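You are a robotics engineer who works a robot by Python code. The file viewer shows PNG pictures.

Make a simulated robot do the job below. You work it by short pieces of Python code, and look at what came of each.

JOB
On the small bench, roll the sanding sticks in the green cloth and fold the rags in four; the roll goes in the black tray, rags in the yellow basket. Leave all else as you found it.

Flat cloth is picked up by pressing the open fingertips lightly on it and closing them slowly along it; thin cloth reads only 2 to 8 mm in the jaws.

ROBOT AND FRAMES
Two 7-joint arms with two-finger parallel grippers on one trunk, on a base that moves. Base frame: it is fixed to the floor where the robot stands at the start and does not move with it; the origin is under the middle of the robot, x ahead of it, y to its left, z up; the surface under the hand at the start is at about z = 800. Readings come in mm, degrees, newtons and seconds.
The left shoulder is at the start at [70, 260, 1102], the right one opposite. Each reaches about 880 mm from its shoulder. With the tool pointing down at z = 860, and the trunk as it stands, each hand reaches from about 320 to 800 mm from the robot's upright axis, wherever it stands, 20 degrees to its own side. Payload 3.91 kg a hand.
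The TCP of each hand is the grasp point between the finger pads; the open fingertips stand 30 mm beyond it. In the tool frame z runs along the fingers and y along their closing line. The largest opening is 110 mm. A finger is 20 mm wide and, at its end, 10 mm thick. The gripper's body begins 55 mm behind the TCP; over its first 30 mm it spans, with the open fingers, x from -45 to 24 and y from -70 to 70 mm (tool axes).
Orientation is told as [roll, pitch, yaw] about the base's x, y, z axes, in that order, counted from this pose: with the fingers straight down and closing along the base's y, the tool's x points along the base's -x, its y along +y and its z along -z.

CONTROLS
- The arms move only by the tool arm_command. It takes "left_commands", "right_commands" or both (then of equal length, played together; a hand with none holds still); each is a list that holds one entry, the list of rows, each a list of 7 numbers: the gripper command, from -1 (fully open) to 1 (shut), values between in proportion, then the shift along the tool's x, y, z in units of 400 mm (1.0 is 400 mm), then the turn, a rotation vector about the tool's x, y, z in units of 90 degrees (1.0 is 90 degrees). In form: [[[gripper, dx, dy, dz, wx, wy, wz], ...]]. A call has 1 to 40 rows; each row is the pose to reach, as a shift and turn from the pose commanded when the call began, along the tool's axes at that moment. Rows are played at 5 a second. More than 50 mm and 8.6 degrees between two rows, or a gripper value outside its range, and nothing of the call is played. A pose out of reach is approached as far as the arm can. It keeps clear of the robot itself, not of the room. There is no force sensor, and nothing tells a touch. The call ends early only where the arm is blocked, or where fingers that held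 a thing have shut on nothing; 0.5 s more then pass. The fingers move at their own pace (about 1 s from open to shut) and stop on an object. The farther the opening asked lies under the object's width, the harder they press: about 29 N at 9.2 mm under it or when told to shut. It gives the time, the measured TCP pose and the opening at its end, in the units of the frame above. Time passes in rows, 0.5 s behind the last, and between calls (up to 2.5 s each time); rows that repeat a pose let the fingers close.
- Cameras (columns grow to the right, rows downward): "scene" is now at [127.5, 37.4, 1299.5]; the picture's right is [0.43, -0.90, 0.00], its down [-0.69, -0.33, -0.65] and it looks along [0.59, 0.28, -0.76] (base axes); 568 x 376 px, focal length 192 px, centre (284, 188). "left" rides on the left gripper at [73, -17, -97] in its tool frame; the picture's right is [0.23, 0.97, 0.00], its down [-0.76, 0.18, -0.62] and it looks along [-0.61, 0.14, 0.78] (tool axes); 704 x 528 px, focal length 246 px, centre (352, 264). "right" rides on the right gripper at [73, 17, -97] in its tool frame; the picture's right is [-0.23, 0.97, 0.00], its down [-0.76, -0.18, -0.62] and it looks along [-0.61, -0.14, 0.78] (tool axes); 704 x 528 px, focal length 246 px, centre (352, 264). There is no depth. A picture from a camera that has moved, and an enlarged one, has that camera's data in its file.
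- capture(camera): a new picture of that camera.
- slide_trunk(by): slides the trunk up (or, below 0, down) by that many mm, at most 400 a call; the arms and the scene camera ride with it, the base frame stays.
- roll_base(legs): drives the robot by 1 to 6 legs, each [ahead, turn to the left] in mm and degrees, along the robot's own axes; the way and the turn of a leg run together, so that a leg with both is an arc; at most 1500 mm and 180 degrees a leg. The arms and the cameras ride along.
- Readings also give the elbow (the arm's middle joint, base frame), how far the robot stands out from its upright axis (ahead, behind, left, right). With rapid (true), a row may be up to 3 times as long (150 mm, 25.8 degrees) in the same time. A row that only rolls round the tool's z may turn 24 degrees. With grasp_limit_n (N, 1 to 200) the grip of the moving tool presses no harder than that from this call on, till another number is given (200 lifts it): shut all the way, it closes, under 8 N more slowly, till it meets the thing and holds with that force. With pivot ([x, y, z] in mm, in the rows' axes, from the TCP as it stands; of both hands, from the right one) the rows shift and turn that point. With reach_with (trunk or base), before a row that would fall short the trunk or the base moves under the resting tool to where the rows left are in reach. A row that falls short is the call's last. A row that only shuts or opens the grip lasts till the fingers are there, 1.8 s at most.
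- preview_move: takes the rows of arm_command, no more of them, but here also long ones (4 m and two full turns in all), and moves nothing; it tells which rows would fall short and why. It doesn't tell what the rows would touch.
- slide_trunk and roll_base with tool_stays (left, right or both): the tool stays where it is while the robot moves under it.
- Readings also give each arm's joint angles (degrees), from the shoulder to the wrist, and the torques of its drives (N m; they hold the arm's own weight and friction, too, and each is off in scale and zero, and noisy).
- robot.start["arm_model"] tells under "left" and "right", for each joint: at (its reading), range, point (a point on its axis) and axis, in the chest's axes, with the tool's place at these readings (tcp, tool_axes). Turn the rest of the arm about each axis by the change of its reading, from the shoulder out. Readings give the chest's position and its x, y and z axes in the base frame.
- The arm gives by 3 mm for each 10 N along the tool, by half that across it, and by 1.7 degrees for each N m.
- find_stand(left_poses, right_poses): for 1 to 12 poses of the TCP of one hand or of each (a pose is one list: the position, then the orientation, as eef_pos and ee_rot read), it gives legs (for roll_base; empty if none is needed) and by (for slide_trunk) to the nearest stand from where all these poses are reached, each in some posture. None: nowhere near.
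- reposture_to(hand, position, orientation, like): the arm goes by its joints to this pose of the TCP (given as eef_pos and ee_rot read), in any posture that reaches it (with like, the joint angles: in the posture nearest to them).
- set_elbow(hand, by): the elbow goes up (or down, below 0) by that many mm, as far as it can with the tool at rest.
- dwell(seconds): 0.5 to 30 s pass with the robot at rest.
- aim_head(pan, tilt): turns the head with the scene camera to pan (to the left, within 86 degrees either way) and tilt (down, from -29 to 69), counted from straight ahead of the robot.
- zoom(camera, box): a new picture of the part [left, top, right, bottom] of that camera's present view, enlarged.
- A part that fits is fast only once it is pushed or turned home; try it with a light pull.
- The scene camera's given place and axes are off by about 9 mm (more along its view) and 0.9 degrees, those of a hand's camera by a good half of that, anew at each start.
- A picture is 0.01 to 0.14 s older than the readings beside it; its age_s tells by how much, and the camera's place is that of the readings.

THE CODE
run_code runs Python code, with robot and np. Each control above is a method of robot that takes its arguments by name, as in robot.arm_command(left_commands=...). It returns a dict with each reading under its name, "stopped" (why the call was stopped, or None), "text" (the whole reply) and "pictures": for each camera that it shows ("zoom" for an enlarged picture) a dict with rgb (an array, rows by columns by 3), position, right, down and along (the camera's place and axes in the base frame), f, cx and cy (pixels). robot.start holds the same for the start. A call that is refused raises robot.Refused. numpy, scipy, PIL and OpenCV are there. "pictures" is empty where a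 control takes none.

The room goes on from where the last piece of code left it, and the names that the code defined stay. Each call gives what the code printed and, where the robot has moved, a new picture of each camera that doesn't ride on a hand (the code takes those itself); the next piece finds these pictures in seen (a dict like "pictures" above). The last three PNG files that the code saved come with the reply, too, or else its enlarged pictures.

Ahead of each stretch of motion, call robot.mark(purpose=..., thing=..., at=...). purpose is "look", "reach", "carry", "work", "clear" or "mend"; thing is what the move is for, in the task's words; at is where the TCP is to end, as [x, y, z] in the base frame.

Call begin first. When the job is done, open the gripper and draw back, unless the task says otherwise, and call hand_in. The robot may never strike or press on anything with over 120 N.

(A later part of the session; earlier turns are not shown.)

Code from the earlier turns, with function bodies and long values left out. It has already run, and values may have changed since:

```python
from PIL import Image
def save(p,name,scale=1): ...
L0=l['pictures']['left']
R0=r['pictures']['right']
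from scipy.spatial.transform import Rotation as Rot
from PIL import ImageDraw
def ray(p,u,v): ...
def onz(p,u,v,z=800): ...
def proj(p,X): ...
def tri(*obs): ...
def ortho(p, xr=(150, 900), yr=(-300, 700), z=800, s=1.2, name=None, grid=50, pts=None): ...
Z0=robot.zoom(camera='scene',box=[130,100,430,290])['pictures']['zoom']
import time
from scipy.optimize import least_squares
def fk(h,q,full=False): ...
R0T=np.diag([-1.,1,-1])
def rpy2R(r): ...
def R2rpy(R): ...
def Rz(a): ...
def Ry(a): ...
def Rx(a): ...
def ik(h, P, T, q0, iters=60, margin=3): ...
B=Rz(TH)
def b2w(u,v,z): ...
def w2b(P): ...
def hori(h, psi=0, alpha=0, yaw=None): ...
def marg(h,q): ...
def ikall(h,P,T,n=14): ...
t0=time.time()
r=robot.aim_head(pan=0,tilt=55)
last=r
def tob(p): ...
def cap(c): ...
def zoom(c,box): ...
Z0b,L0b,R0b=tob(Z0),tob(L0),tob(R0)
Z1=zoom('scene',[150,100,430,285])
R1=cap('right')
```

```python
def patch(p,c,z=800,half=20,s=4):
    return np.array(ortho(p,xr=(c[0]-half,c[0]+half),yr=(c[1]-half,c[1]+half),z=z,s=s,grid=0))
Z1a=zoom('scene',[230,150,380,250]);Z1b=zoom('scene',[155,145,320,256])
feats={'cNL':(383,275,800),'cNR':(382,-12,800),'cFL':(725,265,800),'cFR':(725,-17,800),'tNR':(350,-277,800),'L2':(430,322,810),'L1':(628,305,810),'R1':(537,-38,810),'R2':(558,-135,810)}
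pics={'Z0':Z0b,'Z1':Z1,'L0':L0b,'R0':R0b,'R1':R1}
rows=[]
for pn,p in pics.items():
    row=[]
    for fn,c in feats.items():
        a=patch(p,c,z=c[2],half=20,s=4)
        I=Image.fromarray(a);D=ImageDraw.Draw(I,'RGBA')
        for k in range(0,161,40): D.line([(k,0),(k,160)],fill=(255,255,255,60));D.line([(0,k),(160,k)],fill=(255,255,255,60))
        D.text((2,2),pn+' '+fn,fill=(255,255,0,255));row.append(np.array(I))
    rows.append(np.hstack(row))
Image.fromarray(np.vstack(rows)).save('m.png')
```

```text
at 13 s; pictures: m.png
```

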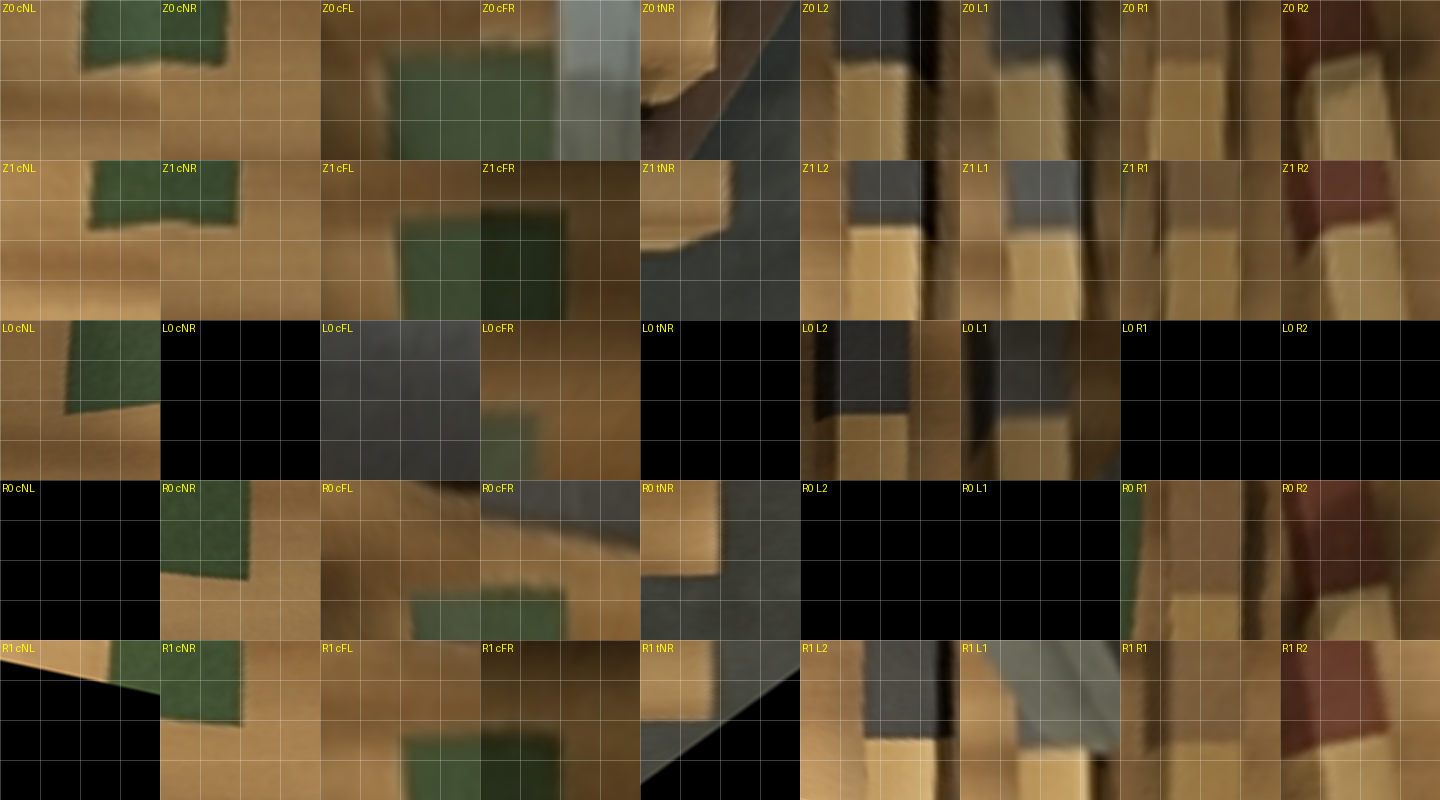

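```python
mont={'Z0':dict(cNL=(81,70),cNR=(227,66),cFL=(385,58),tNR=(717,69),L2=(872,63),L1=(1030,64),R1=(1191,62),R2=(1344,61)),
'Z1':dict(cNL=(89,230),cNR=(237,226),cFL=(394,220),cFR=(568,210),tNR=(730,229),L2=(885,226),L1=(1043,230),R1=(1203,229),R2=(1356,227)),
'L0':dict(cNL=(65,414),cFR=(538,414),L2=(872,414),L1=(1033,417)),
'R0':dict(cNR=(249,580),cFL=(411,595),cFR=(566,588),tNR=(720,574),R1=(1205,594),R2=(1354,591)),
'R1':dict(cNR=(242,726),cFL=(402,738),cFR=(561,733),tNR=(712,719),L2=(902,738),R1=(1206,743),R2=(1353,738))}
camof={'Z':'scene','L':'left','R':'right'}
OBS=[]
def addobs(mont,pics,feats,cell=160,s=4):
    for pn,d in mont.items():
        for fn,(x,y) in d.items():
            c=feats[fn];X=np.array([c[0]-((y%cell)-cell/2)/s,c[1]-((x%cell)-cell/2)/s,c[2]])
            OBS.append((camof[pn[0]],pics[pn],fn,proj(pics[pn],X)))
addobs(mont,pics,feats)
def corr(p,o):
    M=np.stack([p['right'],p['down'],p['along']],1)
    u,_,vt=np.linalg.svd(M);M=u@vt
    q=dict(p);q['position']=p['position']+M@o[:3];M2=M@Rot.from_rotvec(np.radians(o[3:6])).as_matrix()
    q['right'],q['down'],q['along']=M2.T;return q
FE=dict(feats)
def BA(zprior=(800,6),extra=None):
    fn=list(FE);cams=['scene','left','right']
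    def res(x):
        r=[]
        for c,p,f,uv in OBS:
            o=x[6*cams.index(c):][:6];i=fn.index(f)
            z=x[18]+(x[19] if FE[f][2]>805 else (1.5 if f[0]=='c' else 0))
            r+=list((proj(corr(p,o),[x[20+2*i],x[21+2*i],z])-uv)/0.6)
        r+=list(x[:6]/[4,4,7,.52,.52,.52])+list(x[6:12]/[2.5,2.5,4,.3,.3,.3])+list(x[12:18]/[2.5,2.5,4,.3,.3,.3])+[(x[18]-zprior[0])/zprior[1],(x[19]-11)/3]
        if extra: r+=extra(x)
        return np.array(r)
    x0=np.r_[np.zeros(18),800,11,np.array([FE[f][:2] for f in fn]).ravel()]
    s=least_squares(res,x0);x=s.x;sd=np.sqrt(np.diag(np.linalg.inv(s.jac.T@s.jac)))
    print('rms',np.sqrt((s.fun**2).mean()).round(2),'z',x[18:20].round(1),sd[18:20].round(1))
    for i,c in enumerate(cams): print(c,x[6*i:6*i+6].round(2),sd[6*i:6*i+6].round(2))
    print({f:x[20+2*i:22+2*i].round(1).tolist() for i,f in enumerate(fn)},sd[20:22].round(1))
    return {c:x[6*i:6*i+6] for i,c in enumerate(cams)},x
OFF,xba=BA()
ortho(corr(Z1,OFF['scene']),xr=(330,760),yr=(-200,400),z=xba[18]+xba[19],s=2,name='c.png',grid=25)
```

```text
rms 0.4 z [797.9  14.2] [2.1 0.8]
scene [ 1.85  4.16 -2.58 -0.28 -0.36  0.26] [2.23 2.5  2.09 0.19 0.19 0.13]
left [-1.91 -0.35 -1.03  0.15 -0.05 -0.05] [1.7  1.86 2.15 0.23 0.19 0.19]
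right [ 4.9   0.63 -3.24  0.19 -0.23  0.27] [1.55 1.77 1.94 0.2  0.11 0.11]
{'cNL': [377.9, 275.5], 'cNR': [377.0, -8.4], 'cFL': [721.0, 268.6], 'cFR': [721.0, -15.2], 'tNR': [344.5, -275.0], 'L2': [424.7, 322.4], 'L1': [620.3, 305.6], 'R1': [528.6, -34.8], 'R2': [549.7, -128.9]} [1.5 1.5]
at 13 s; pictures: c.png
```

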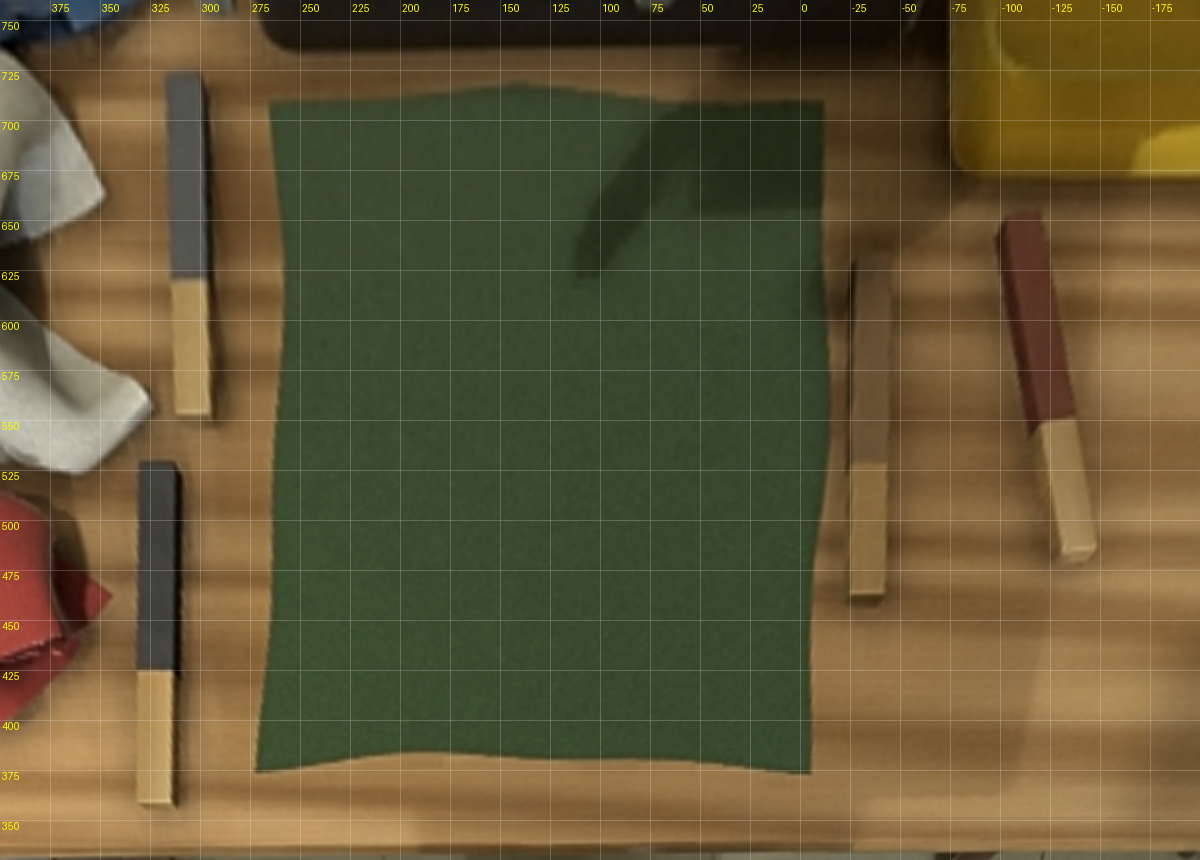

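```python
from scipy.spatial.transform import Slerp
H=['left','right'];cmd={};GAP={'left':110.,'right':110.}
def meas(h,r=None):
    r=r or last
    return w2b(r[h+'_eef_pos']),B.T@rpy2R(r[h+'_ee_rot'])
def sync(hs=H):
    for h in hs: cmd[h]=meas(h)
sync()
def tip(P,R,d=30): return np.array(P,float)-R[:,2]*d   # TCP for a given fingertip point
def tipof(h): P,R=meas(h);return P+R[:,2]*30
def ang(Ra,Rb): return np.degrees(np.linalg.norm(Rot.from_matrix(Ra.T@Rb).as_rotvec()))
def interp(a,b,t):
    return a[0]+(b[0]-a[0])*t, a[1]@Rot.from_rotvec(Rot.from_matrix(a[1].T@b[1]).as_rotvec()*t).as_matrix()
def path(h,wps,v=42,w=7.5,blend=30,n=None,start=None,e0=1.5,e1=2.0):
    """wps: (P,R,gap or None); the gap is ordered as its segment begins. Rounded corners, eased ends."""
    st=start or (cmd[h][0],cmd[h][1],GAP[h])
    K=[(np.array(st[0],float),st[1])];G=[];g=st[2]
    for P,R,gg in wps:
        K.append((np.array(P,float) if P is not None else K[-1][0],R if R is not None else K[-1][1]));g=g if gg is None else gg;G.append(g)
    m=len(K)-1;Ls=[max(np.linalg.norm(K[i+1][0]-K[i][0]),1e-6) for i in range(m)]
    bl=blend if hasattr(blend,'__len__') else [blend]*m
    D=[]
    for i in range(m):
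        a=0 if i==0 else min(.5,bl[i-1]/Ls[i]);b=1 if i==m-1 else 1-min(.5,bl[i]/Ls[i])
        for t in np.linspace(a,b,20): D.append((*interp(K[i],K[i+1],t),G[i]))
        if i<m-1:
            A=interp(K[i],K[i+1],b);C=interp(K[i+1],K[i+2],min(.5,bl[i]/Ls[i+1]))
            for t in np.linspace(0,1,14)[1:-1]: D.append((*interp(interp(A,K[i+1],t),interp(K[i+1],C,t),t),G[i] if t<.5 else G[i+1]))
    return timed(D,v,w,n,e0,e1)
def timed(D,v=42,w=7.5,n=None,e0=1.5,e1=2.0):
    s=np.r_[0,np.cumsum([max(np.linalg.norm(D[i+1][0]-D[i][0])/v,ang(D[i][1],D[i+1][1])/w,1e-7) for i in range(len(D)-1)])]
    N=max(n or 0,int(np.ceil(s[-1]+(e0+e1)/2)),2)
    tt=np.linspace(0,N,N*20+1);sp=np.minimum(1,np.minimum((tt+1e-6)/max(e0,1e-6),(N-tt+1e-6)/max(e1,1e-6)));c=np.r_[0,np.cumsum((sp[1:]+sp[:-1])/2)];c=c/c[-1]*s[-1]
    out=[]
    for k in range(1,N+1):
        x=c[k*20];i=min(len(D)-2,max(0,np.searchsorted(s,x)-1));t=np.clip((x-s[i])/(s[i+1]-s[i]),0,1)
        out.append((*interp(D[i],D[i+1],t),D[i+1][2]))
    return out
def hold(row,n,g=None): return [(row[0],row[1],row[2] if g is None else g)]*n
def here(h,g=None): return (cmd[h][0],cmd[h][1],GAP[h] if g is None else g)
def enc(h,rows):
    P0,R0_=cmd[h]
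    return [[[float(np.clip(1-2*g/110,-1,1)),*map(float,R0_.T@(P-P0)/400),*map(float,Rot.from_matrix(R0_.T@R).as_rotvec(degrees=True)/90)] for P,R,g in rows]]
def status(r=None):
    r=r or last
    for h in H:
        P,R=meas(h,r)
        print(h,'tip',(P+R[:,2]*30).round(1),'dev',(P-cmd[h][0]).round(1),round(ang(R,cmd[h][1]),1),'gap',r[h+'_finger_gap'],'q',np.round(r[h+'_joint angles']).astype(int).tolist(),'elb',w2b(r[h+'_elbow']).round())
    print('t',r['t'],'stopped',r['stopped'],'chest z',r['chest position'][2])
def padrows(L,R):
    n=max(len(L or []),len(R or []));o={}
    for h,x in zip(H,[L,R]):
        if x: o[h]=list(x)+hold(x[-1],n-len(x))
    return o,n
def play(L=None,R=None,quiet=False,**kw):
    global last
    o,n=padrows(L,R)
    for i in range(0,n,40):
        a={h+'_commands':enc(h,x[i:i+40]) for h,x in o.items()}
        last=robot.arm_command(**a,**kw)
        for h,x in o.items():
            e=x[i:i+40][-1];cmd[h]=(e[0],e[1]);GAP[h]=e[2]
        if last['stopped']:
            print('STOPPED',last['text']);status();raise RuntimeError('stopped')
    extra=[l for l in last['text'].split('\n') if not any(l.startswith(k) for k in ['t:','left_','right_','trunk travel','robot x','stands out','chest ','head pan'])]
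    if extra: print('NOTE',extra)
    if not quiet: status()
    return last
def prev(L=None,R=None):
    o,n=padrows(L,R);idx=np.unique(np.linspace(0,n-1,min(n,40)).round().astype(int))
    r=robot.preview_move(**{h+'_commands':enc(h,[x[i] for i in idx]) for h,x in o.items()})
    print(n,'rows:',r['text'])
def mark(purpose,thing,P): robot.mark(purpose=purpose,thing=thing,at=[float(x) for x in (B@np.array(P,float)).round(1)])
def ccap(c): return corr(cap(c),OFF[c])
def czoom(box,c='scene'): return corr(zoom(c,box),OFF[c])
def yawR(a): return Rz(a)@R0T
ZT=798.5
ST={'L2':(443.5,322,-.3),'L1':(638,306.3,1.3),'R1':(548,-35.5,-1.3),'R2':(570,-125,9.5)}
def over(k,z): u,v,a=ST[k];return np.array([u,v,z+30.]),yawR(a)
Lr=path('left',[(over('L2',ZT+130)[0]+[0,30,0],over('L2',0)[1],44),(*over('L2',ZT+60),None)],blend=60)
Rr=path('right',[(over('R1',ZT+130)[0]+[0,15,0],over('R1',0)[1],44),(*over('R1',ZT+60),None)],blend=60,n=len(Lr))
prev(Lr,Rr)
status()
```

```text
12 rows: left hand would fall short: row 7, 8, 9, 10, 11, 12 (row 7: joint 2, 7 at its end (1 is at the shoulder); short by 9.0 mm and 0.0 degrees; another posture of the arm reaches the last pose; with reach_with the robot looks for a place from which the rows are in reach)
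right hand would fall short: row 10, 11, 12 (row 10: joint 3, 7 at its end (1 is at the shoulder); short by 30.0 mm and 0.0 degrees; another posture of the arm reaches the last pose; with reach_with the robot looks for a place from which the rows are in reach)
left tip [ 393.3  669.6 1044.1] dev [0. 0. 0.] 0.0 gap 110.1 q [-6, 128, -6, 119, -59, 26, 126] elb [ 165.  690. 1429.]
right tip [ 504.9  157.5 1070.4] dev [0. 0. 0.] 0.0 gap 110.1 q [142, -10, -132, 101, -30, 42, -155] elb [ 366.  -35. 1479.]
t 13.2 stopped None chest z 1202.3
at 13 s; pictures: scene
```

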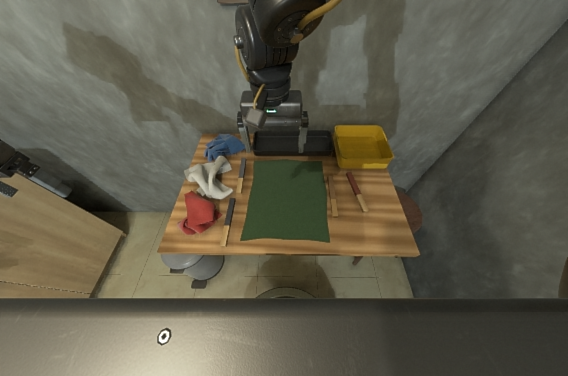

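```python
def chest(r=None):
    r=r or last
    return B.T@np.array(r['chest position']),B.T@np.array(r['chest axes']).T
def ikb(h,P,R,q0=None,dz=0,n=14):
    c,M=chest();Pc=M.T@(np.array(P)-c-[0,0,dz]);T=M.T@R
    return ikall(h,Pc,T,n) if q0 is None else ik(h,Pc,T,q0)
print(chest())
for dz in [0,100]:
  for h,k in [('left','L2'),('left','L1'),('right','R1'),('right','R2')]:
    for y in [0,180]:
        P,R=over(k,ZT+5);r_=ikb(h,P,Rz(y)@R,dz=dz,n=20)
        print(dz,k,y,[(round(m),q.round().astype(int).tolist()) for m,q in r_[:1]+r_[3:4]])
  for h in H:
    r_=ikb(h,[500,130,835],hori(h),dz=dz,n=20);print(h,[(round(m),q.round().astype(int).tolist()) for m,q in r_[:1]+r_[3:4]])
```

```text
(array([  49.82356266,  127.88437201, 1202.3       ]), array([[ 9.99829794e-01, -1.67929637e-02,  1.62087826e-04],
       [ 1.67929637e-02,  9.99829794e-01,  2.71528151e-04],
       [-1.00000000e-04, -2.00000000e-04,  1.00000000e+00]]))
0 L2 0 []
0 L2 180 [(20, [96, 23, -126, 124, -58, -12, 4]), (12, [87, 27, -111, 123, -72, -14, 3])]
0 L1 0 [(10, [86, 16, -105, 72, -74, 1, 147]), (3, [80, 17, -93, 69, -81, -7, 142])]
0 L1 180 [(23, [93, 14, -121, 75, -61, 10, -26]), (13, [87, 16, -108, 73, -71, 3, -32])]
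0 R1 0 [(4, [85, 24, -104, 100, -75, -7, 168]), (3, [81, 24, -97, 99, -81, -10, 166])]
0 R1 180 [(21, [98, 18, -126, 102, -55, 0, -6]), (17, [91, 22, -113, 101, -67, -4, -10])]
0 R2 0 [(17, [99, 29, -130, 100, -54, 2, 150]), (7, [83, 35, -99, 96, -77, -8, 142])]
0 R2 180 [(10, [85, 35, -104, 97, -74, -6, -37]), (7, [83, 35, -100, 96, -77, -7, -37])]
left [(18, [95, -5, -120, 95, -59, 2, 98]), (12, [87, -2, -108, 93, -72, -4, 94])]
right [(18, [98, -5, -124, 97, -55, 4, 102]), (9, [85, 0, -105, 94, -75, -6, 94])]
100 L2 0 [(4, [63, 29, -95, 108, -80, -28, 167])]
100 L2 180 [(22, [77, 25, -117, 110, -62, -22, -9]), (9, [67, 28, -102, 109, -75, -26, -12])]
100 L1 0 [(18, [83, 9, -129, 64, -51, 10, 151]), (13, [31, -6, -1, 69, -24, -102, 28])]
100 L1 180 [(20, [83, 9, -127, 63, -52, 9, -30]), (13, [33, -7, 5, 65, -45, -102, -136])]
100 R1 0 [(13, [76, 21, -111, 88, -64, -12, 159]), (9, [67, 23, -94, 86, -75, -20, 154])]
100 R1 180 [(26, [80, 19, -119, 89, -58, -9, -17]), (9, [68, 23, -94, 86, -75, -20, -26])]
100 R2 0 [(28, [81, 29, -119, 87, -56, -6, 139]), (4, [61, 32, -80, 82, -80, -23, 127])]
100 R2 180 [(26, [80, 30, -117, 87, -58, -7, -41]), (10, [66, 32, -90, 83, -74, -18, -50])]
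left [(17, [81, -6, -122, 82, -58, -5, 89]), (10, [71, -2, -103, 78, -74, -16, 79])]
right [(20, [77, -3, -115, 82, -64, -9, 87]), (17, [82, -6, -124, 84, -56, -4, 92])]
at 13 s; pictures: none, as the robot has not moved
```

```python
def over(k,z): u,v,a=ST[k];return np.array([u,v,z+30.]),yawR(a+180)
def jpath(h,q1):
    c,M=chest();q0=np.array(last[h+'_joint angles'])
    for t in np.linspace(0,1,7):
        P,T,pts,_=fk(h,q0+(q1-q0)*t,True);print((c+M@(P+T[:,2]*30)).round(),(M@T)[:,2].round(2),(c+M@pts[3]).round())
QL=ikb('left',*over('L2',ZT+110),n=20)[0][1];QR=ikb('right',*over('R1',ZT+110),n=20)[0][1]
print(QL.round(),QR.round());jpath('left',QL);print();jpath('right',QR)
P,R=over('L2',ZT+90);Lr=path('left',[((cmd['left'][0]+P)/2+[0,0,20],yawR(-90),44),(P,R,None)],blend=100,w=8.3)
P,R=over('R1',ZT+90);Rr=path('right',[((cmd['right'][0]+P)/2+[0,0,20],yawR(-90),44),(P,R,None)],blend=100,w=8.3)
prev(Lr,Rr)
```

```text
[ 106.   27. -113.  132.  -69.    1.   11.] [ 107.   22. -117.  109.  -66.    9.   -3.]
[ 393.  669. 1044.] [-0.  0. -1.] [ 165.  690. 1429.]
[360. 654. 972.] [ 0.07 -0.22 -0.97] [ 109.  746. 1331.]
[371. 570. 905.] [ 0.07 -0.44 -0.9 ] [ 124.  768. 1222.]
[397. 456. 877.] [-0.01 -0.56 -0.83] [ 202.  754. 1145.]
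[410. 356. 879.] [-0.13 -0.53 -0.84] [ 310.  707. 1132.]
[417. 308. 889.] [-0.15 -0.33 -0.93] [ 405.  634. 1187.]
[443. 322. 909.] [-0. -0. -1.] [ 452.  541. 1289.]

[ 505.  157. 1071.] [ 0. -0. -1.] [ 366.  -36. 1479.]
[ 520.  139. 1050.] [ 0.    0.04 -1.  ] [ 397.  -69. 1459.]
[ 533.  115. 1027.] [ 0.    0.07 -1.  ] [ 425. -104. 1433.]
[ 544.   85. 1000.] [ 0.    0.08 -1.  ] [ 447. -139. 1402.]
[550.  49. 971.] [ 0.01  0.07 -1.  ] [ 463. -174. 1368.]
[552.   9. 940.] [ 0.01  0.04 -1.  ] [ 473. -208. 1331.]
[548. -36. 909.] [ 0. -0. -1.] [ 475. -242. 1294.]
24 rows: left hand would fall short: row 21, 22, 23, 24 (row 21: joint 1, 2 at its end (1 is at the shoulder); short by 20.0 mm and 8.0 degrees; another posture of the arm reaches the last pose; with reach_with the robot looks for a place from which the rows are in reach)
right hand would fall short: row 23, 24 (row 23: joint 3, 7 at its end (1 is at the shoulder); short by 6.0 mm and 184.0 degrees; another posture of the arm reaches the last pose; with reach_with the robot looks for a place from which the rows are in reach)
at 13 s; pictures: scene
```

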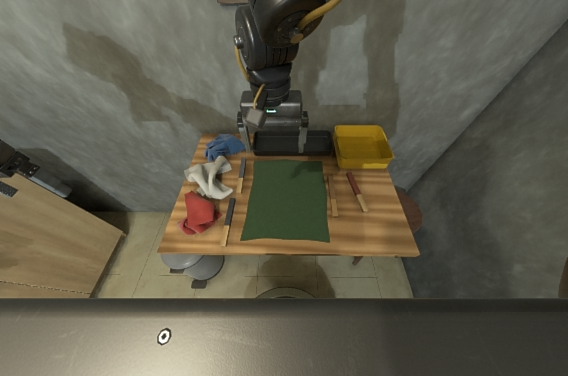

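```python
def enc(h,rows):
    P0,R0_=cmd[h];out=[];pv=np.zeros(3)
    for P,R,g in rows:
        rv=Rot.from_matrix(R0_.T@R).as_rotvec(degrees=True);a=np.linalg.norm(rv)
        if a>90:
            alt=rv*(a-360)/a
            if np.linalg.norm(alt-pv)<np.linalg.norm(rv-pv): rv=alt
        pv=rv
        out.append([float(np.clip(1-2*g/110,-1,1)),*map(float,R0_.T@(P-P0)/400),*map(float,rv/90)])
    return [out]
def repost(h,P,R,like):
    global last
    last=robot.reposture_to(hand=h,position=[float(x) for x in B@P],orientation=[float(x) for x in R2rpy(B@R)],like=[float(x) for x in like])
    cmd[h]=(np.array(P,float),R);status()
mark('reach','sanding stick',over('L2',ZT+4)[0])
repost('left',*over('L2',ZT+150),QL)
mark('reach','sanding stick',over('R1',ZT+4)[0])
repost('right',*over('R1',ZT+130),QR)
L2p=ccap('left');R2p=ccap('right');save(L2p,'a.png',1.5);save(R2p,'b.png',1.5)
```

```text
left tip [443.6 321.8 948.6] dev [ 0.1 -0.3  0.1] 0.1 gap 110.1 q [112, 28, -111, 133, -69, 7, 12] elb [ 439.  543. 1325.]
right tip [ 505.1  157.3 1070.4] dev [ 0.3 -0.3  0. ] 0.1 gap 110.1 q [142, -10, -132, 101, -30, 42, -155] elb [ 366.  -36. 1479.]
t 18.0 stopped None chest z 1202.0
left tip [443.6 322.3 948.4] dev [ 0.1  0.3 -0.1] 0.1 gap 110.1 q [112, 28, -112, 133, -69, 7, 12] elb [ 439.  544. 1325.]
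right tip [548.4 -35.1 928.3] dev [ 0.5  0.4 -0.2] 0.2 gap 110.1 q [110, 22, -117, 109, -66, 11, -3] elb [ 470. -242. 1312.]
t 21.4 stopped None chest z 1202.1
at 21 s; pictures: scene, a.png, b.png
```

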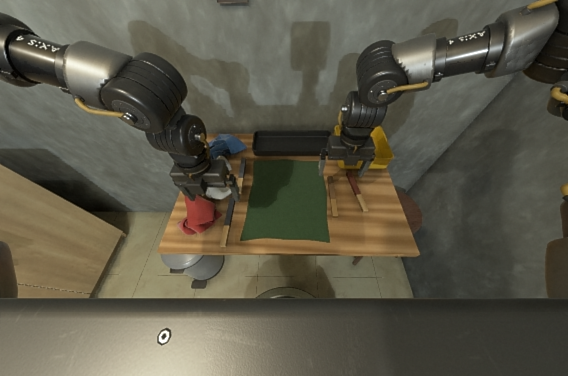

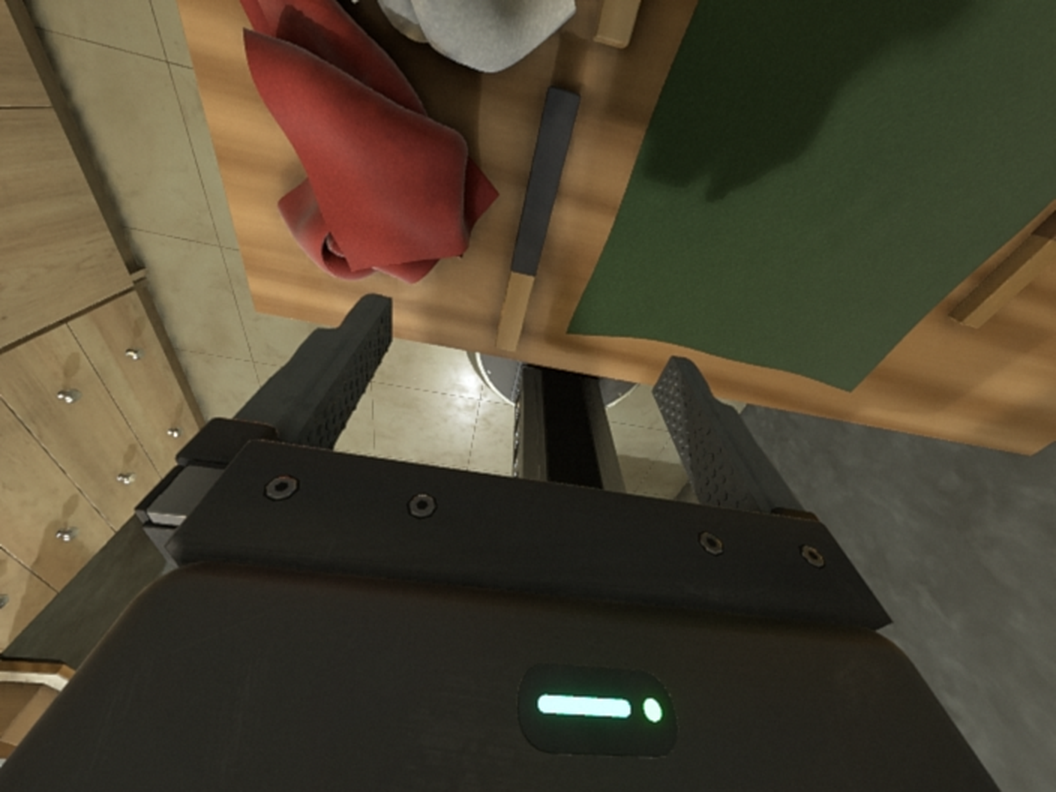

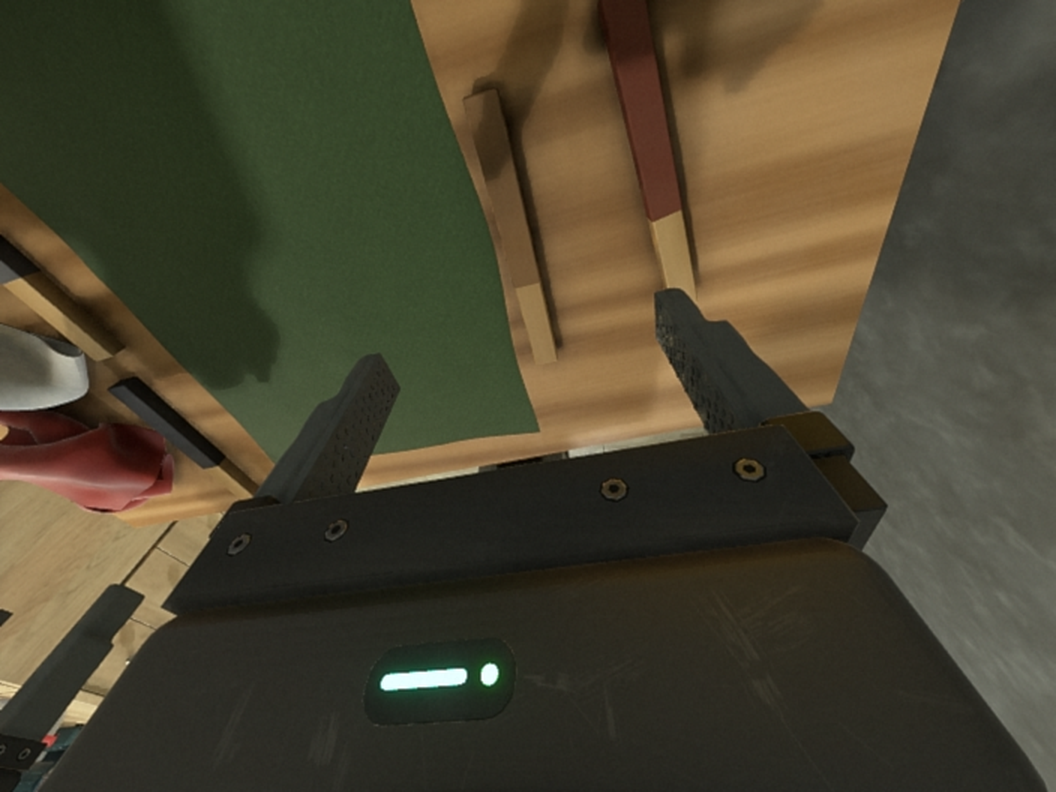

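```python
L2r=cap('left');R2r=cap('right')
def montage(pics,feats,name='m.png',half=20,s=4):
    rows=[];cell=2*half*s
    for pn,p in pics.items():
        row=[]
        for fn,c in feats.items():
            a=patch(p,c,z=c[2],half=half,s=s)
            a=(255*(a/255.)**0.75).astype(np.uint8)
            I=Image.fromarray(a);D=ImageDraw.Draw(I,'RGBA')
            for k in range(0,cell+1,10*s): D.line([(k,0),(k,cell)],fill=(255,255,255,60));D.line([(0,k),(cell,k)],fill=(255,255,255,60))
            D.text((2,2),pn+' '+fn,fill=(255,255,0,255));row.append(np.array(I))
        rows.append(np.hstack(row))
    Image.fromarray(np.vstack(rows)).save(name)
pics2={'L2':L2r,'R2':R2r}
montage(pics2,feats)
```

```text
at 21 s; pictures: m.png
```

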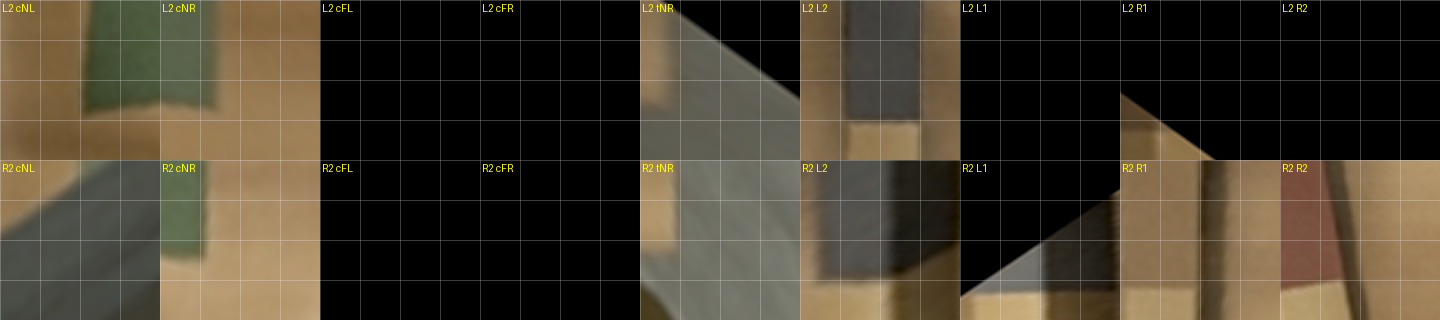

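```python
addobs({'L2':dict(cNL=(83,114),cNR=(217,109),tNR=(668,106),L2=(884,122)),'R2':dict(cNR=(206,262),tNR=(675,253),L2=(854,281),L1=(1008,292),R1=(1161,288),R2=(1307,287))},pics2,feats)
OFF,xba=BA()
a=ortho(corr(L2r,OFF['left']),xr=(340,660),yr=(240,400),z=xba[18]+xba[19],s=3,grid=20)
b=ortho(corr(R2r,OFF['right']),xr=(400,720),yr=(-180,40),z=xba[18]+xba[19],s=3,grid=20)
Image.fromarray(np.hstack([np.array(a),np.array(b)])).save('c.png')
```

```text
rms 0.44 z [797.7  14.6] [1.9 0.5]
scene [ 1.71  4.73 -2.67 -0.31 -0.44  0.23] [2.   2.19 1.78 0.16 0.16 0.08]
left [-2.3  -1.49 -3.02  0.05  0.18  0.05] [0.64 1.51 1.51 0.2  0.07 0.07]
right [ 5.24 -0.4  -3.7   0.23 -0.16  0.22] [0.52 1.32 1.58 0.12 0.07 0.07]
{'cNL': [376.5, 276.0], 'cNR': [376.2, -7.6], 'cFL': [719.5, 269.8], 'cFR': [719.6, -13.7], 'tNR': [343.8, -273.9], 'L2': [423.2, 323.0], 'L1': [618.9, 306.6], 'R1': [527.4, -33.7], 'R2': [548.3, -127.4]} [0.4 0.5]
at 21 s; pictures: c.png
```

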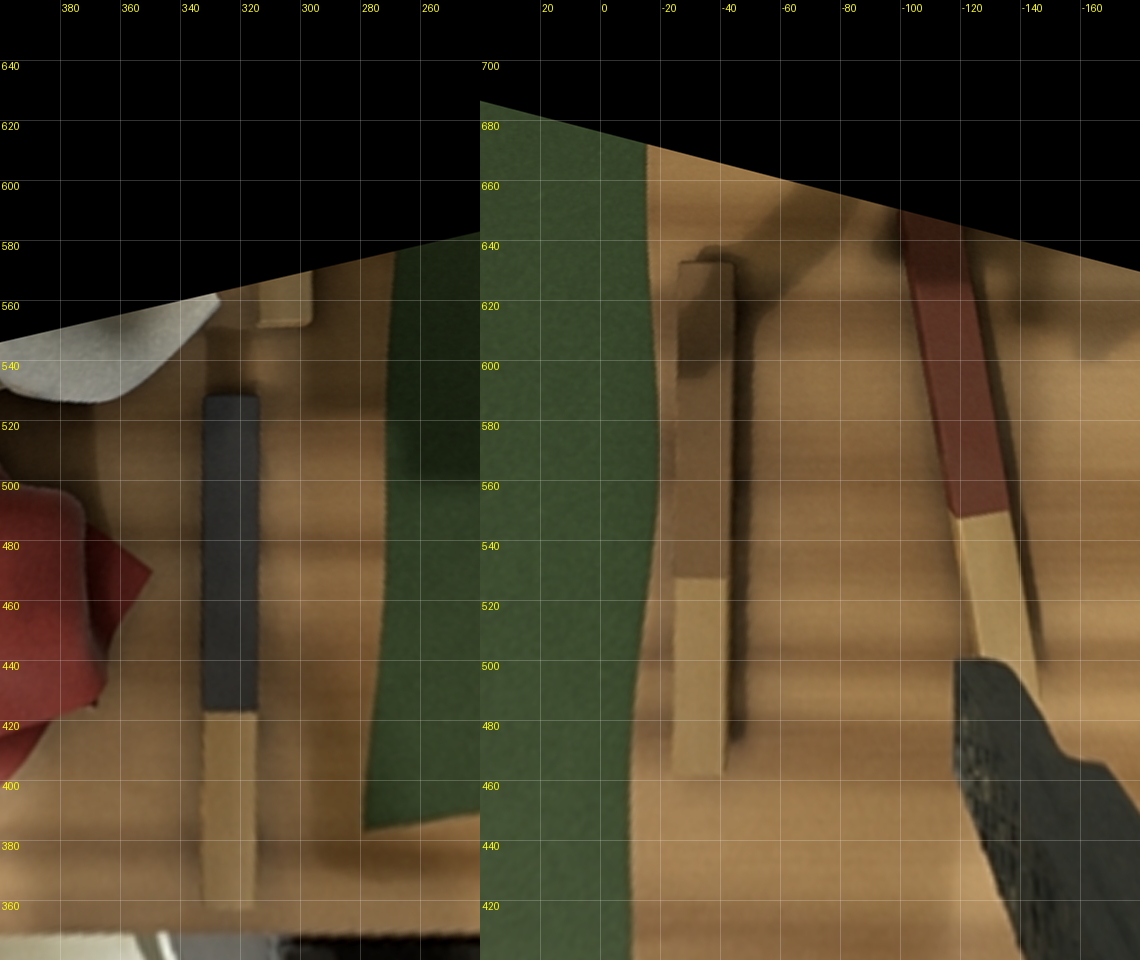

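```python
ST={'L2':(442.5,323.2,-.2),'L1':(637,307,1.3),'R1':(547,-34,-1.1),'R2':(568.5,-124,9.5)}
mark('reach','sanding stick',over('L2',798)[0])
Lr=path('left',[(*over('L2',806),36)],v=35,e1=3);Lr+=[(*over('L2',z),36) for z in (801,796.5)]
Rr=path('right',[(*over('R1',808),36)],v=35,e1=3,n=len(Lr))
tq0=np.array(last['left_joint torques'])
play(Lr,Rr)
print(last['left_joint torques'],tq0)
save(ccap('left'),'a.png',1.2);save(ccap('right'),'b.png',1.2)
```

```text
NOTE ["left joints allow a turn about the tool's z of: [170.0, -170.0]", "right joints allow a turn about the tool's z of: [180.0, -170.0]"]
left tip [443.1 323.6 800.3] dev [0.5 0.3 3.8] 0.2 gap 36.3 q [92, 25, -120, 123, -64, -14, 3] elb [ 467.  531. 1201.]
right tip [546.7 -34.3 808.1] dev [-0.2 -0.3  0.1] 0.1 gap 35.8 q [96, 20, -122, 102, -60, -1, -7] elb [ 490. -229. 1223.]
t 23.5 stopped None chest z 1203.0
[13.24, -0.3, 5.58, 2.48, 0.79, 0.07, 0.13] [17.08 -1.58  7.54  0.14  0.2  -0.11  0.17]
at 24 s; pictures: scene, a.png, b.png
```

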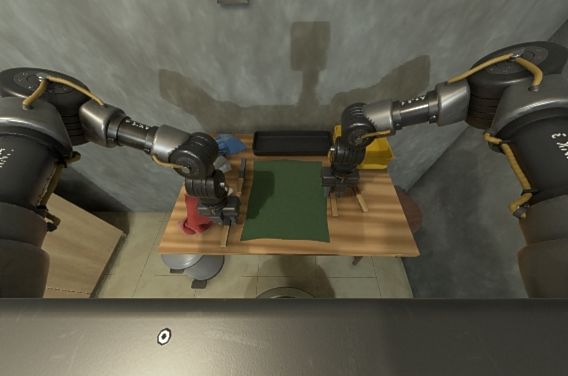

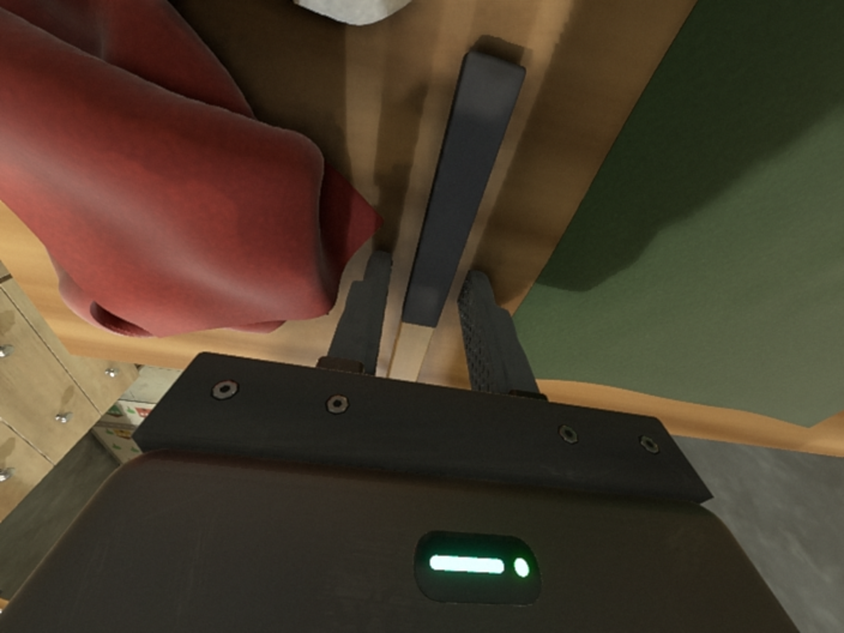

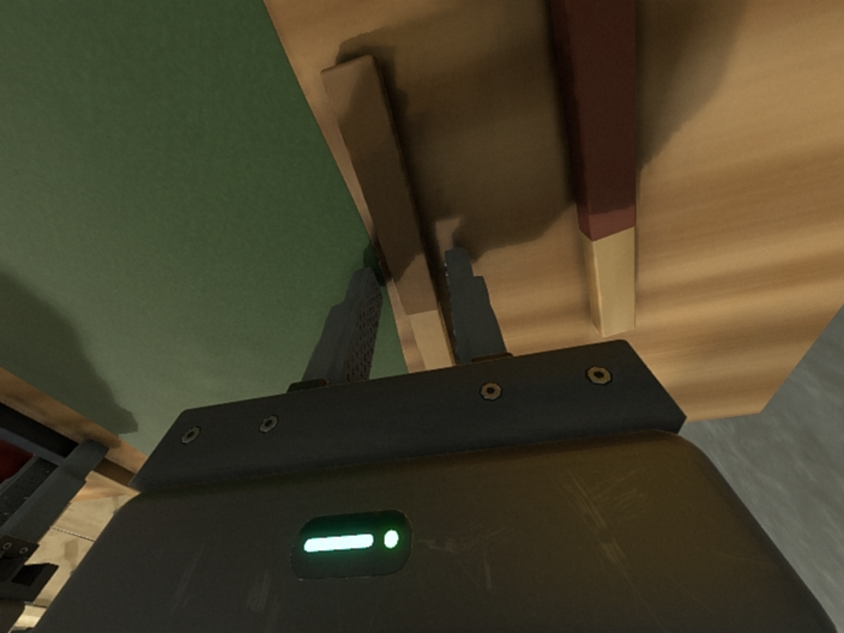

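```python
ZT=800.
OFF,xba=BA(zprior=(800.2,.4))
VC=131.;UA,UB=501.5,521.
def tp(u,v,z): return np.array([u,v,z+30.])
RL,RR=yawR(-90),yawR(90)
mark('reach','sanding stick',over('L2',802.5)[0])
play([(*over('L2',802.5),0)]*3,[(*over('R1',808),0)]*3)
mark('carry','sanding stick',tp(UA,VC,805))
Lr=path('left',[(*over('L2',875),None),(tp(UA,VC,870),RL,None),(tp(UA,VC,805),RL,None)],blend=[30,35,0],e1=3)
Rr=path('right',[(*over('R1',850),None),(tp(UB,-50,865),RR,None)],blend=25,n=len(Lr))
prev(Lr,Rr)
```

```text
rms 0.46 z [800.1  14.5] [0.4 0.5]
scene [ 1.64  3.26 -4.44 -0.31 -0.44  0.23] [2.   1.84 1.07 0.16 0.16 0.08]
left [-2.37 -0.39 -4.76 -0.    0.18  0.04] [0.64 1.22 0.59 0.19 0.07 0.07]
right [ 5.27  0.92 -5.52  0.21 -0.17  0.22] [0.52 0.79 0.61 0.12 0.07 0.07]
{'cNL': [376.5, 276.1], 'cNR': [376.2, -7.6], 'cFL': [719.5, 269.7], 'cFR': [719.7, -13.7], 'tNR': [343.8, -273.8], 'L2': [423.3, 323.0], 'L1': [619.0, 306.6], 'R1': [527.4, -33.7], 'R2': [548.3, -127.4]} [0.4 0.5]
NOTE ["left joints allow a turn about the tool's z of: [180.0, -170.0]", "right joints allow a turn about the tool's z of: [180.0, -170.0]"]
left tip [441.9 323.6 802.1] dev [-0.6  0.3 -0.4] 0.2 gap 18.7 q [92, 25, -120, 124, -64, -14, 4] elb [ 468.  531. 1203.]
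right tip [546.9 -33.4 807.9] dev [-0.   0.6 -0.1] 0.1 gap 18.7 q [96, 20, -122, 102, -60, -1, -7] elb [ 491. -228. 1223.]
t 24.2 stopped None chest z 1202.6
17 rows: every row is in reach
at 24 s; pictures: scene
```

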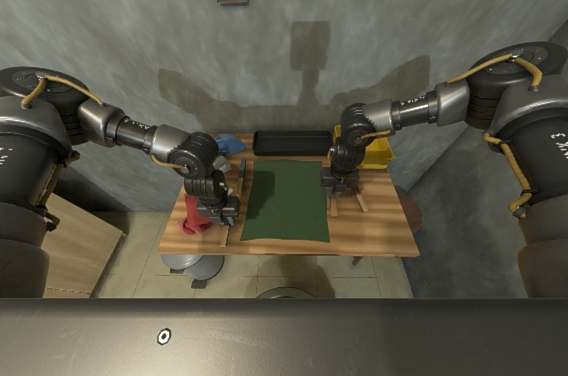

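```python
play(Lr,Rr)
p=ccap('left');save(p,'a.png',1.2);save(czoom([210,140,370,246]),'b.png',1.5)
```

```text
NOTE ["left joints allow a turn about the tool's z of: [280.0, -80.0]", "right joints allow a turn about the tool's z of: [80.0, -260.0]"]
left tip [502.1 131.5 805. ] dev [0.6 0.4 0. ] 0.2 gap 18.7 q [91, -3, -113, 93, -67, -1, 95] elb [ 493.  346. 1193.]
right tip [520.9 -49.3 864.9] dev [-0.   0.8 -0.1] 0.2 gap 18.7 q [98, 26, -111, 113, -71, 0, 86] elb [ 477. -266. 1238.]
t 28.1 stopped None chest z 1201.1
at 28 s; pictures: scene, a.png, b.png
```

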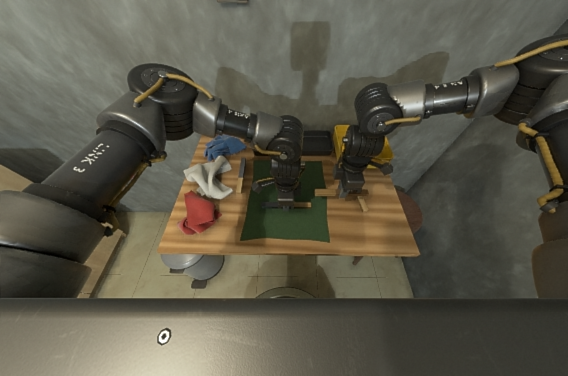

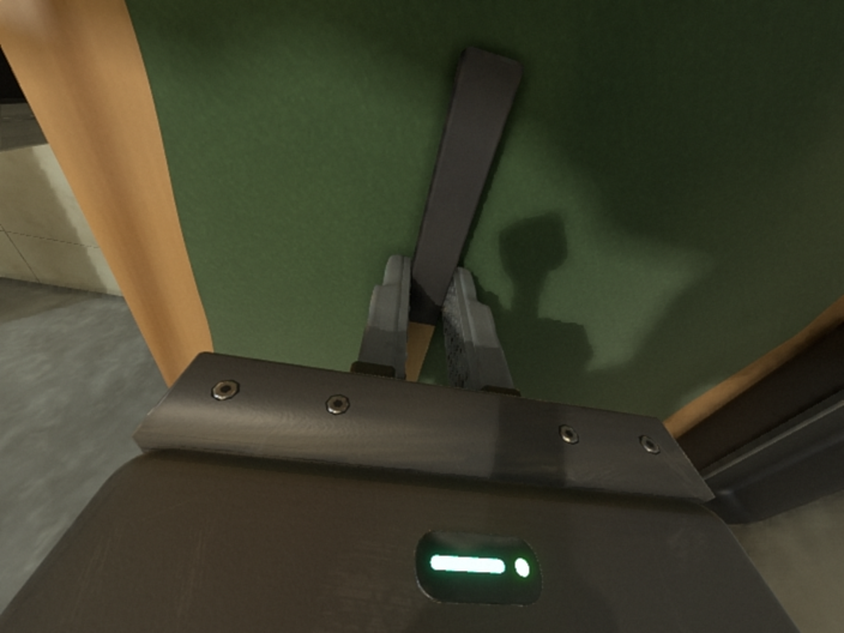

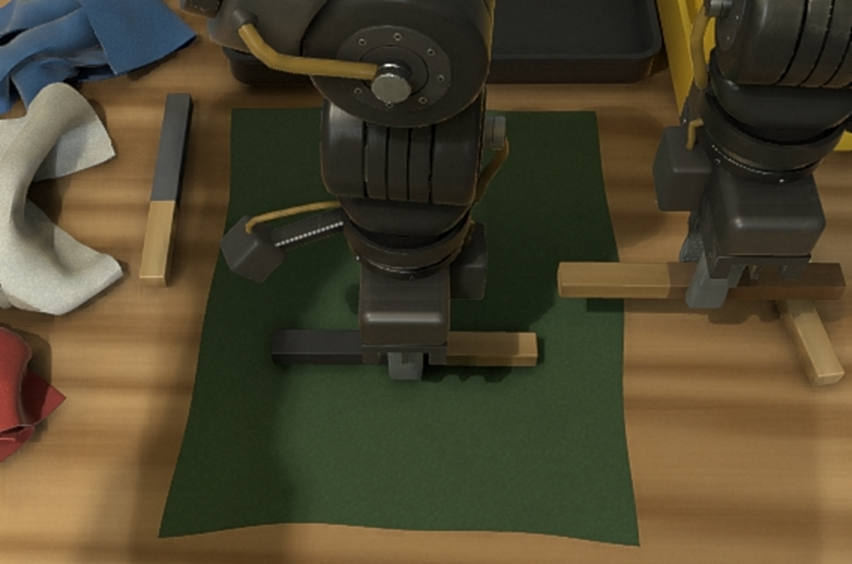

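```python
mark('clear','sanding stick',tp(UA,VC,850))
play(hold(here('left'),2,34),quiet=True)
mark('carry','sanding stick',tp(UB,VC,818))
Lr=path('left',[(tp(UA,VC,865),RL,None),(*over('L1',875),36),(*over('L1',803),None)],blend=[30,35,0],e1=3)
Rr=hold(here('right'),5)+path('right',[(tp(UB+.7,VC,862),RR,None),(tp(UB+.7,VC,818),RR,None)],blend=25,n=len(Lr)-5,e1=3)
play(Lr,Rr)
p=ccap('right');save(p,'a.png',1.2);save(ccap('left'),'c.png',1.);save(czoom([240,170,330,230]),'b.png',1.5)
```

```text
NOTE ["left joints allow a turn about the tool's z of: [280.0, -80.0]"]
NOTE ["left joints allow a turn about the tool's z of: [160.0, -210.0]", "right joints allow a turn about the tool's z of: [80.0, -280.0]"]
left tip [637.  306.5 803.5] dev [-0.  -0.4  0.5] 0.2 gap 36.6 q [95, 12, -126, 77, -56, 12, -23] elb [ 489.  453. 1218.]
right tip [521.9 131.1 817.6] dev [ 0.2  0.2 -0.4] 0.2 gap 18.7 q [93, -2, -114, 91, -66, 3, 94] elb [ 500.  -82. 1209.]
t 33.7 stopped None chest z 1202.2
at 34 s; pictures: scene, a.png, c.png, b.png
```

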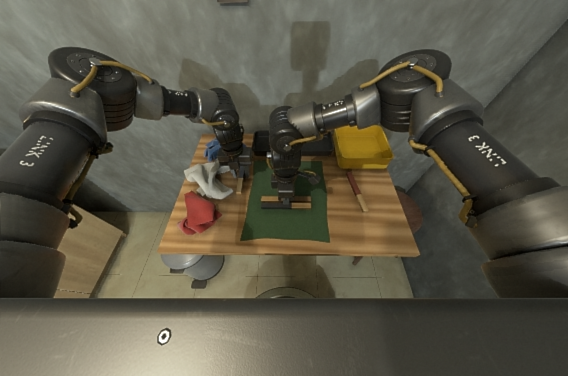

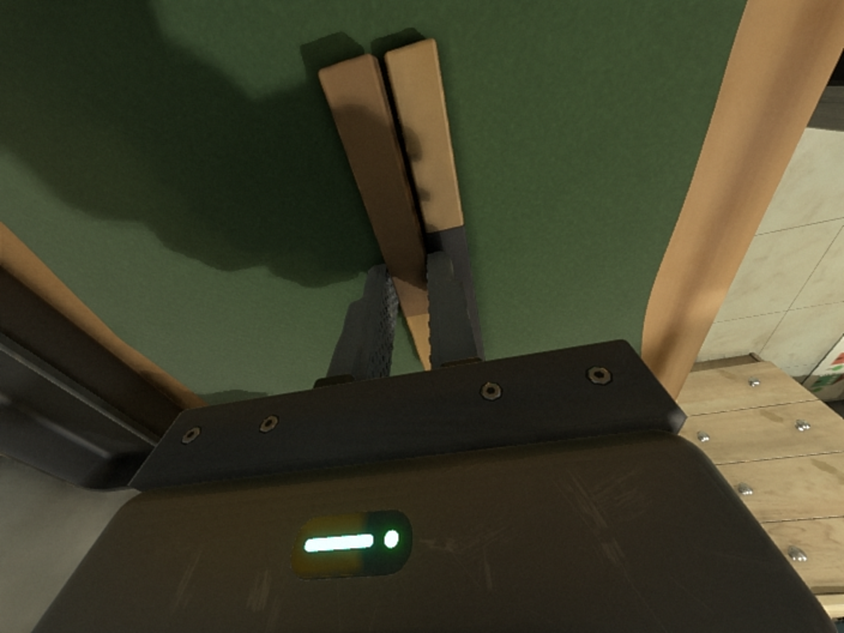

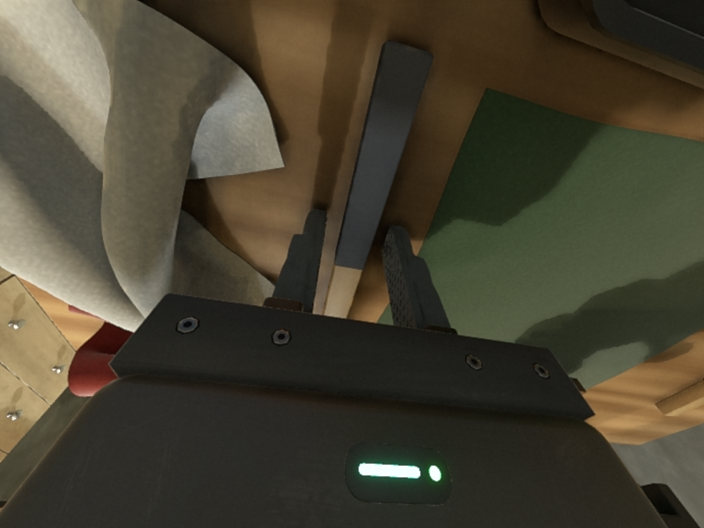

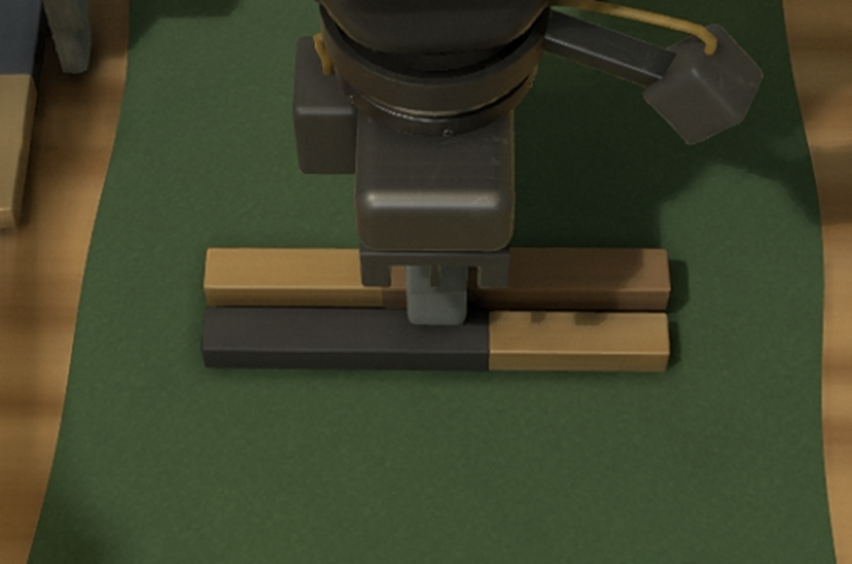

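```python
mark('reach','sanding stick',over('L1',803)[0])
play(hold(here('left'),3,0),hold(here('right'),3,32),quiet=True);print(last['left_finger_gap'])
mark('carry','sanding stick',tp(UA,VC,820))
Rr=path('right',[(tp(UB+.7,VC,868),RR,None),(*over('R2',865),36),(*over('R2',808.5),None)],blend=[30,35,0],e1=3)
Lr=path('left',[(*over('L1',880),None),(tp(UA,VC,872),RL,None),(tp(UA,VC,820.3),RL,None)],blend=[30,30,0],e1=3,n=len(Rr)+2,e0=3)
play(Lr,Rr)
save(ccap('left'),'a.png',1.2);save(ccap('right'),'c.png',1.);save(czoom([240,170,330,230]),'b.png',1.5)
```

```text
NOTE ["left joints allow a turn about the tool's z of: [160.0, -210.0]", "right joints allow a turn about the tool's z of: [80.0, -280.0]"]
18.7
NOTE ["left joints allow a turn about the tool's z of: [280.0, -80.0]", "right joints allow a turn about the tool's z of: [210.0, -140.0]"]
left tip [501.4 130.2 820.3] dev [-0.1 -0.8  0. ] 0.2 gap 18.7 q [93, -3, -112, 95, -67, 1, 96] elb [ 493.  346. 1207.]
right tip [ 568.8 -123.3  808. ] dev [ 0.4  0.6 -0.5] 0.3 gap 35.7 q [99, 30, -127, 100, -56, 2, -30] elb [ 466. -292. 1234.]
t 39.0 stopped None chest z 1201.3
at 39 s; pictures: scene, a.png, c.png, b.png
```

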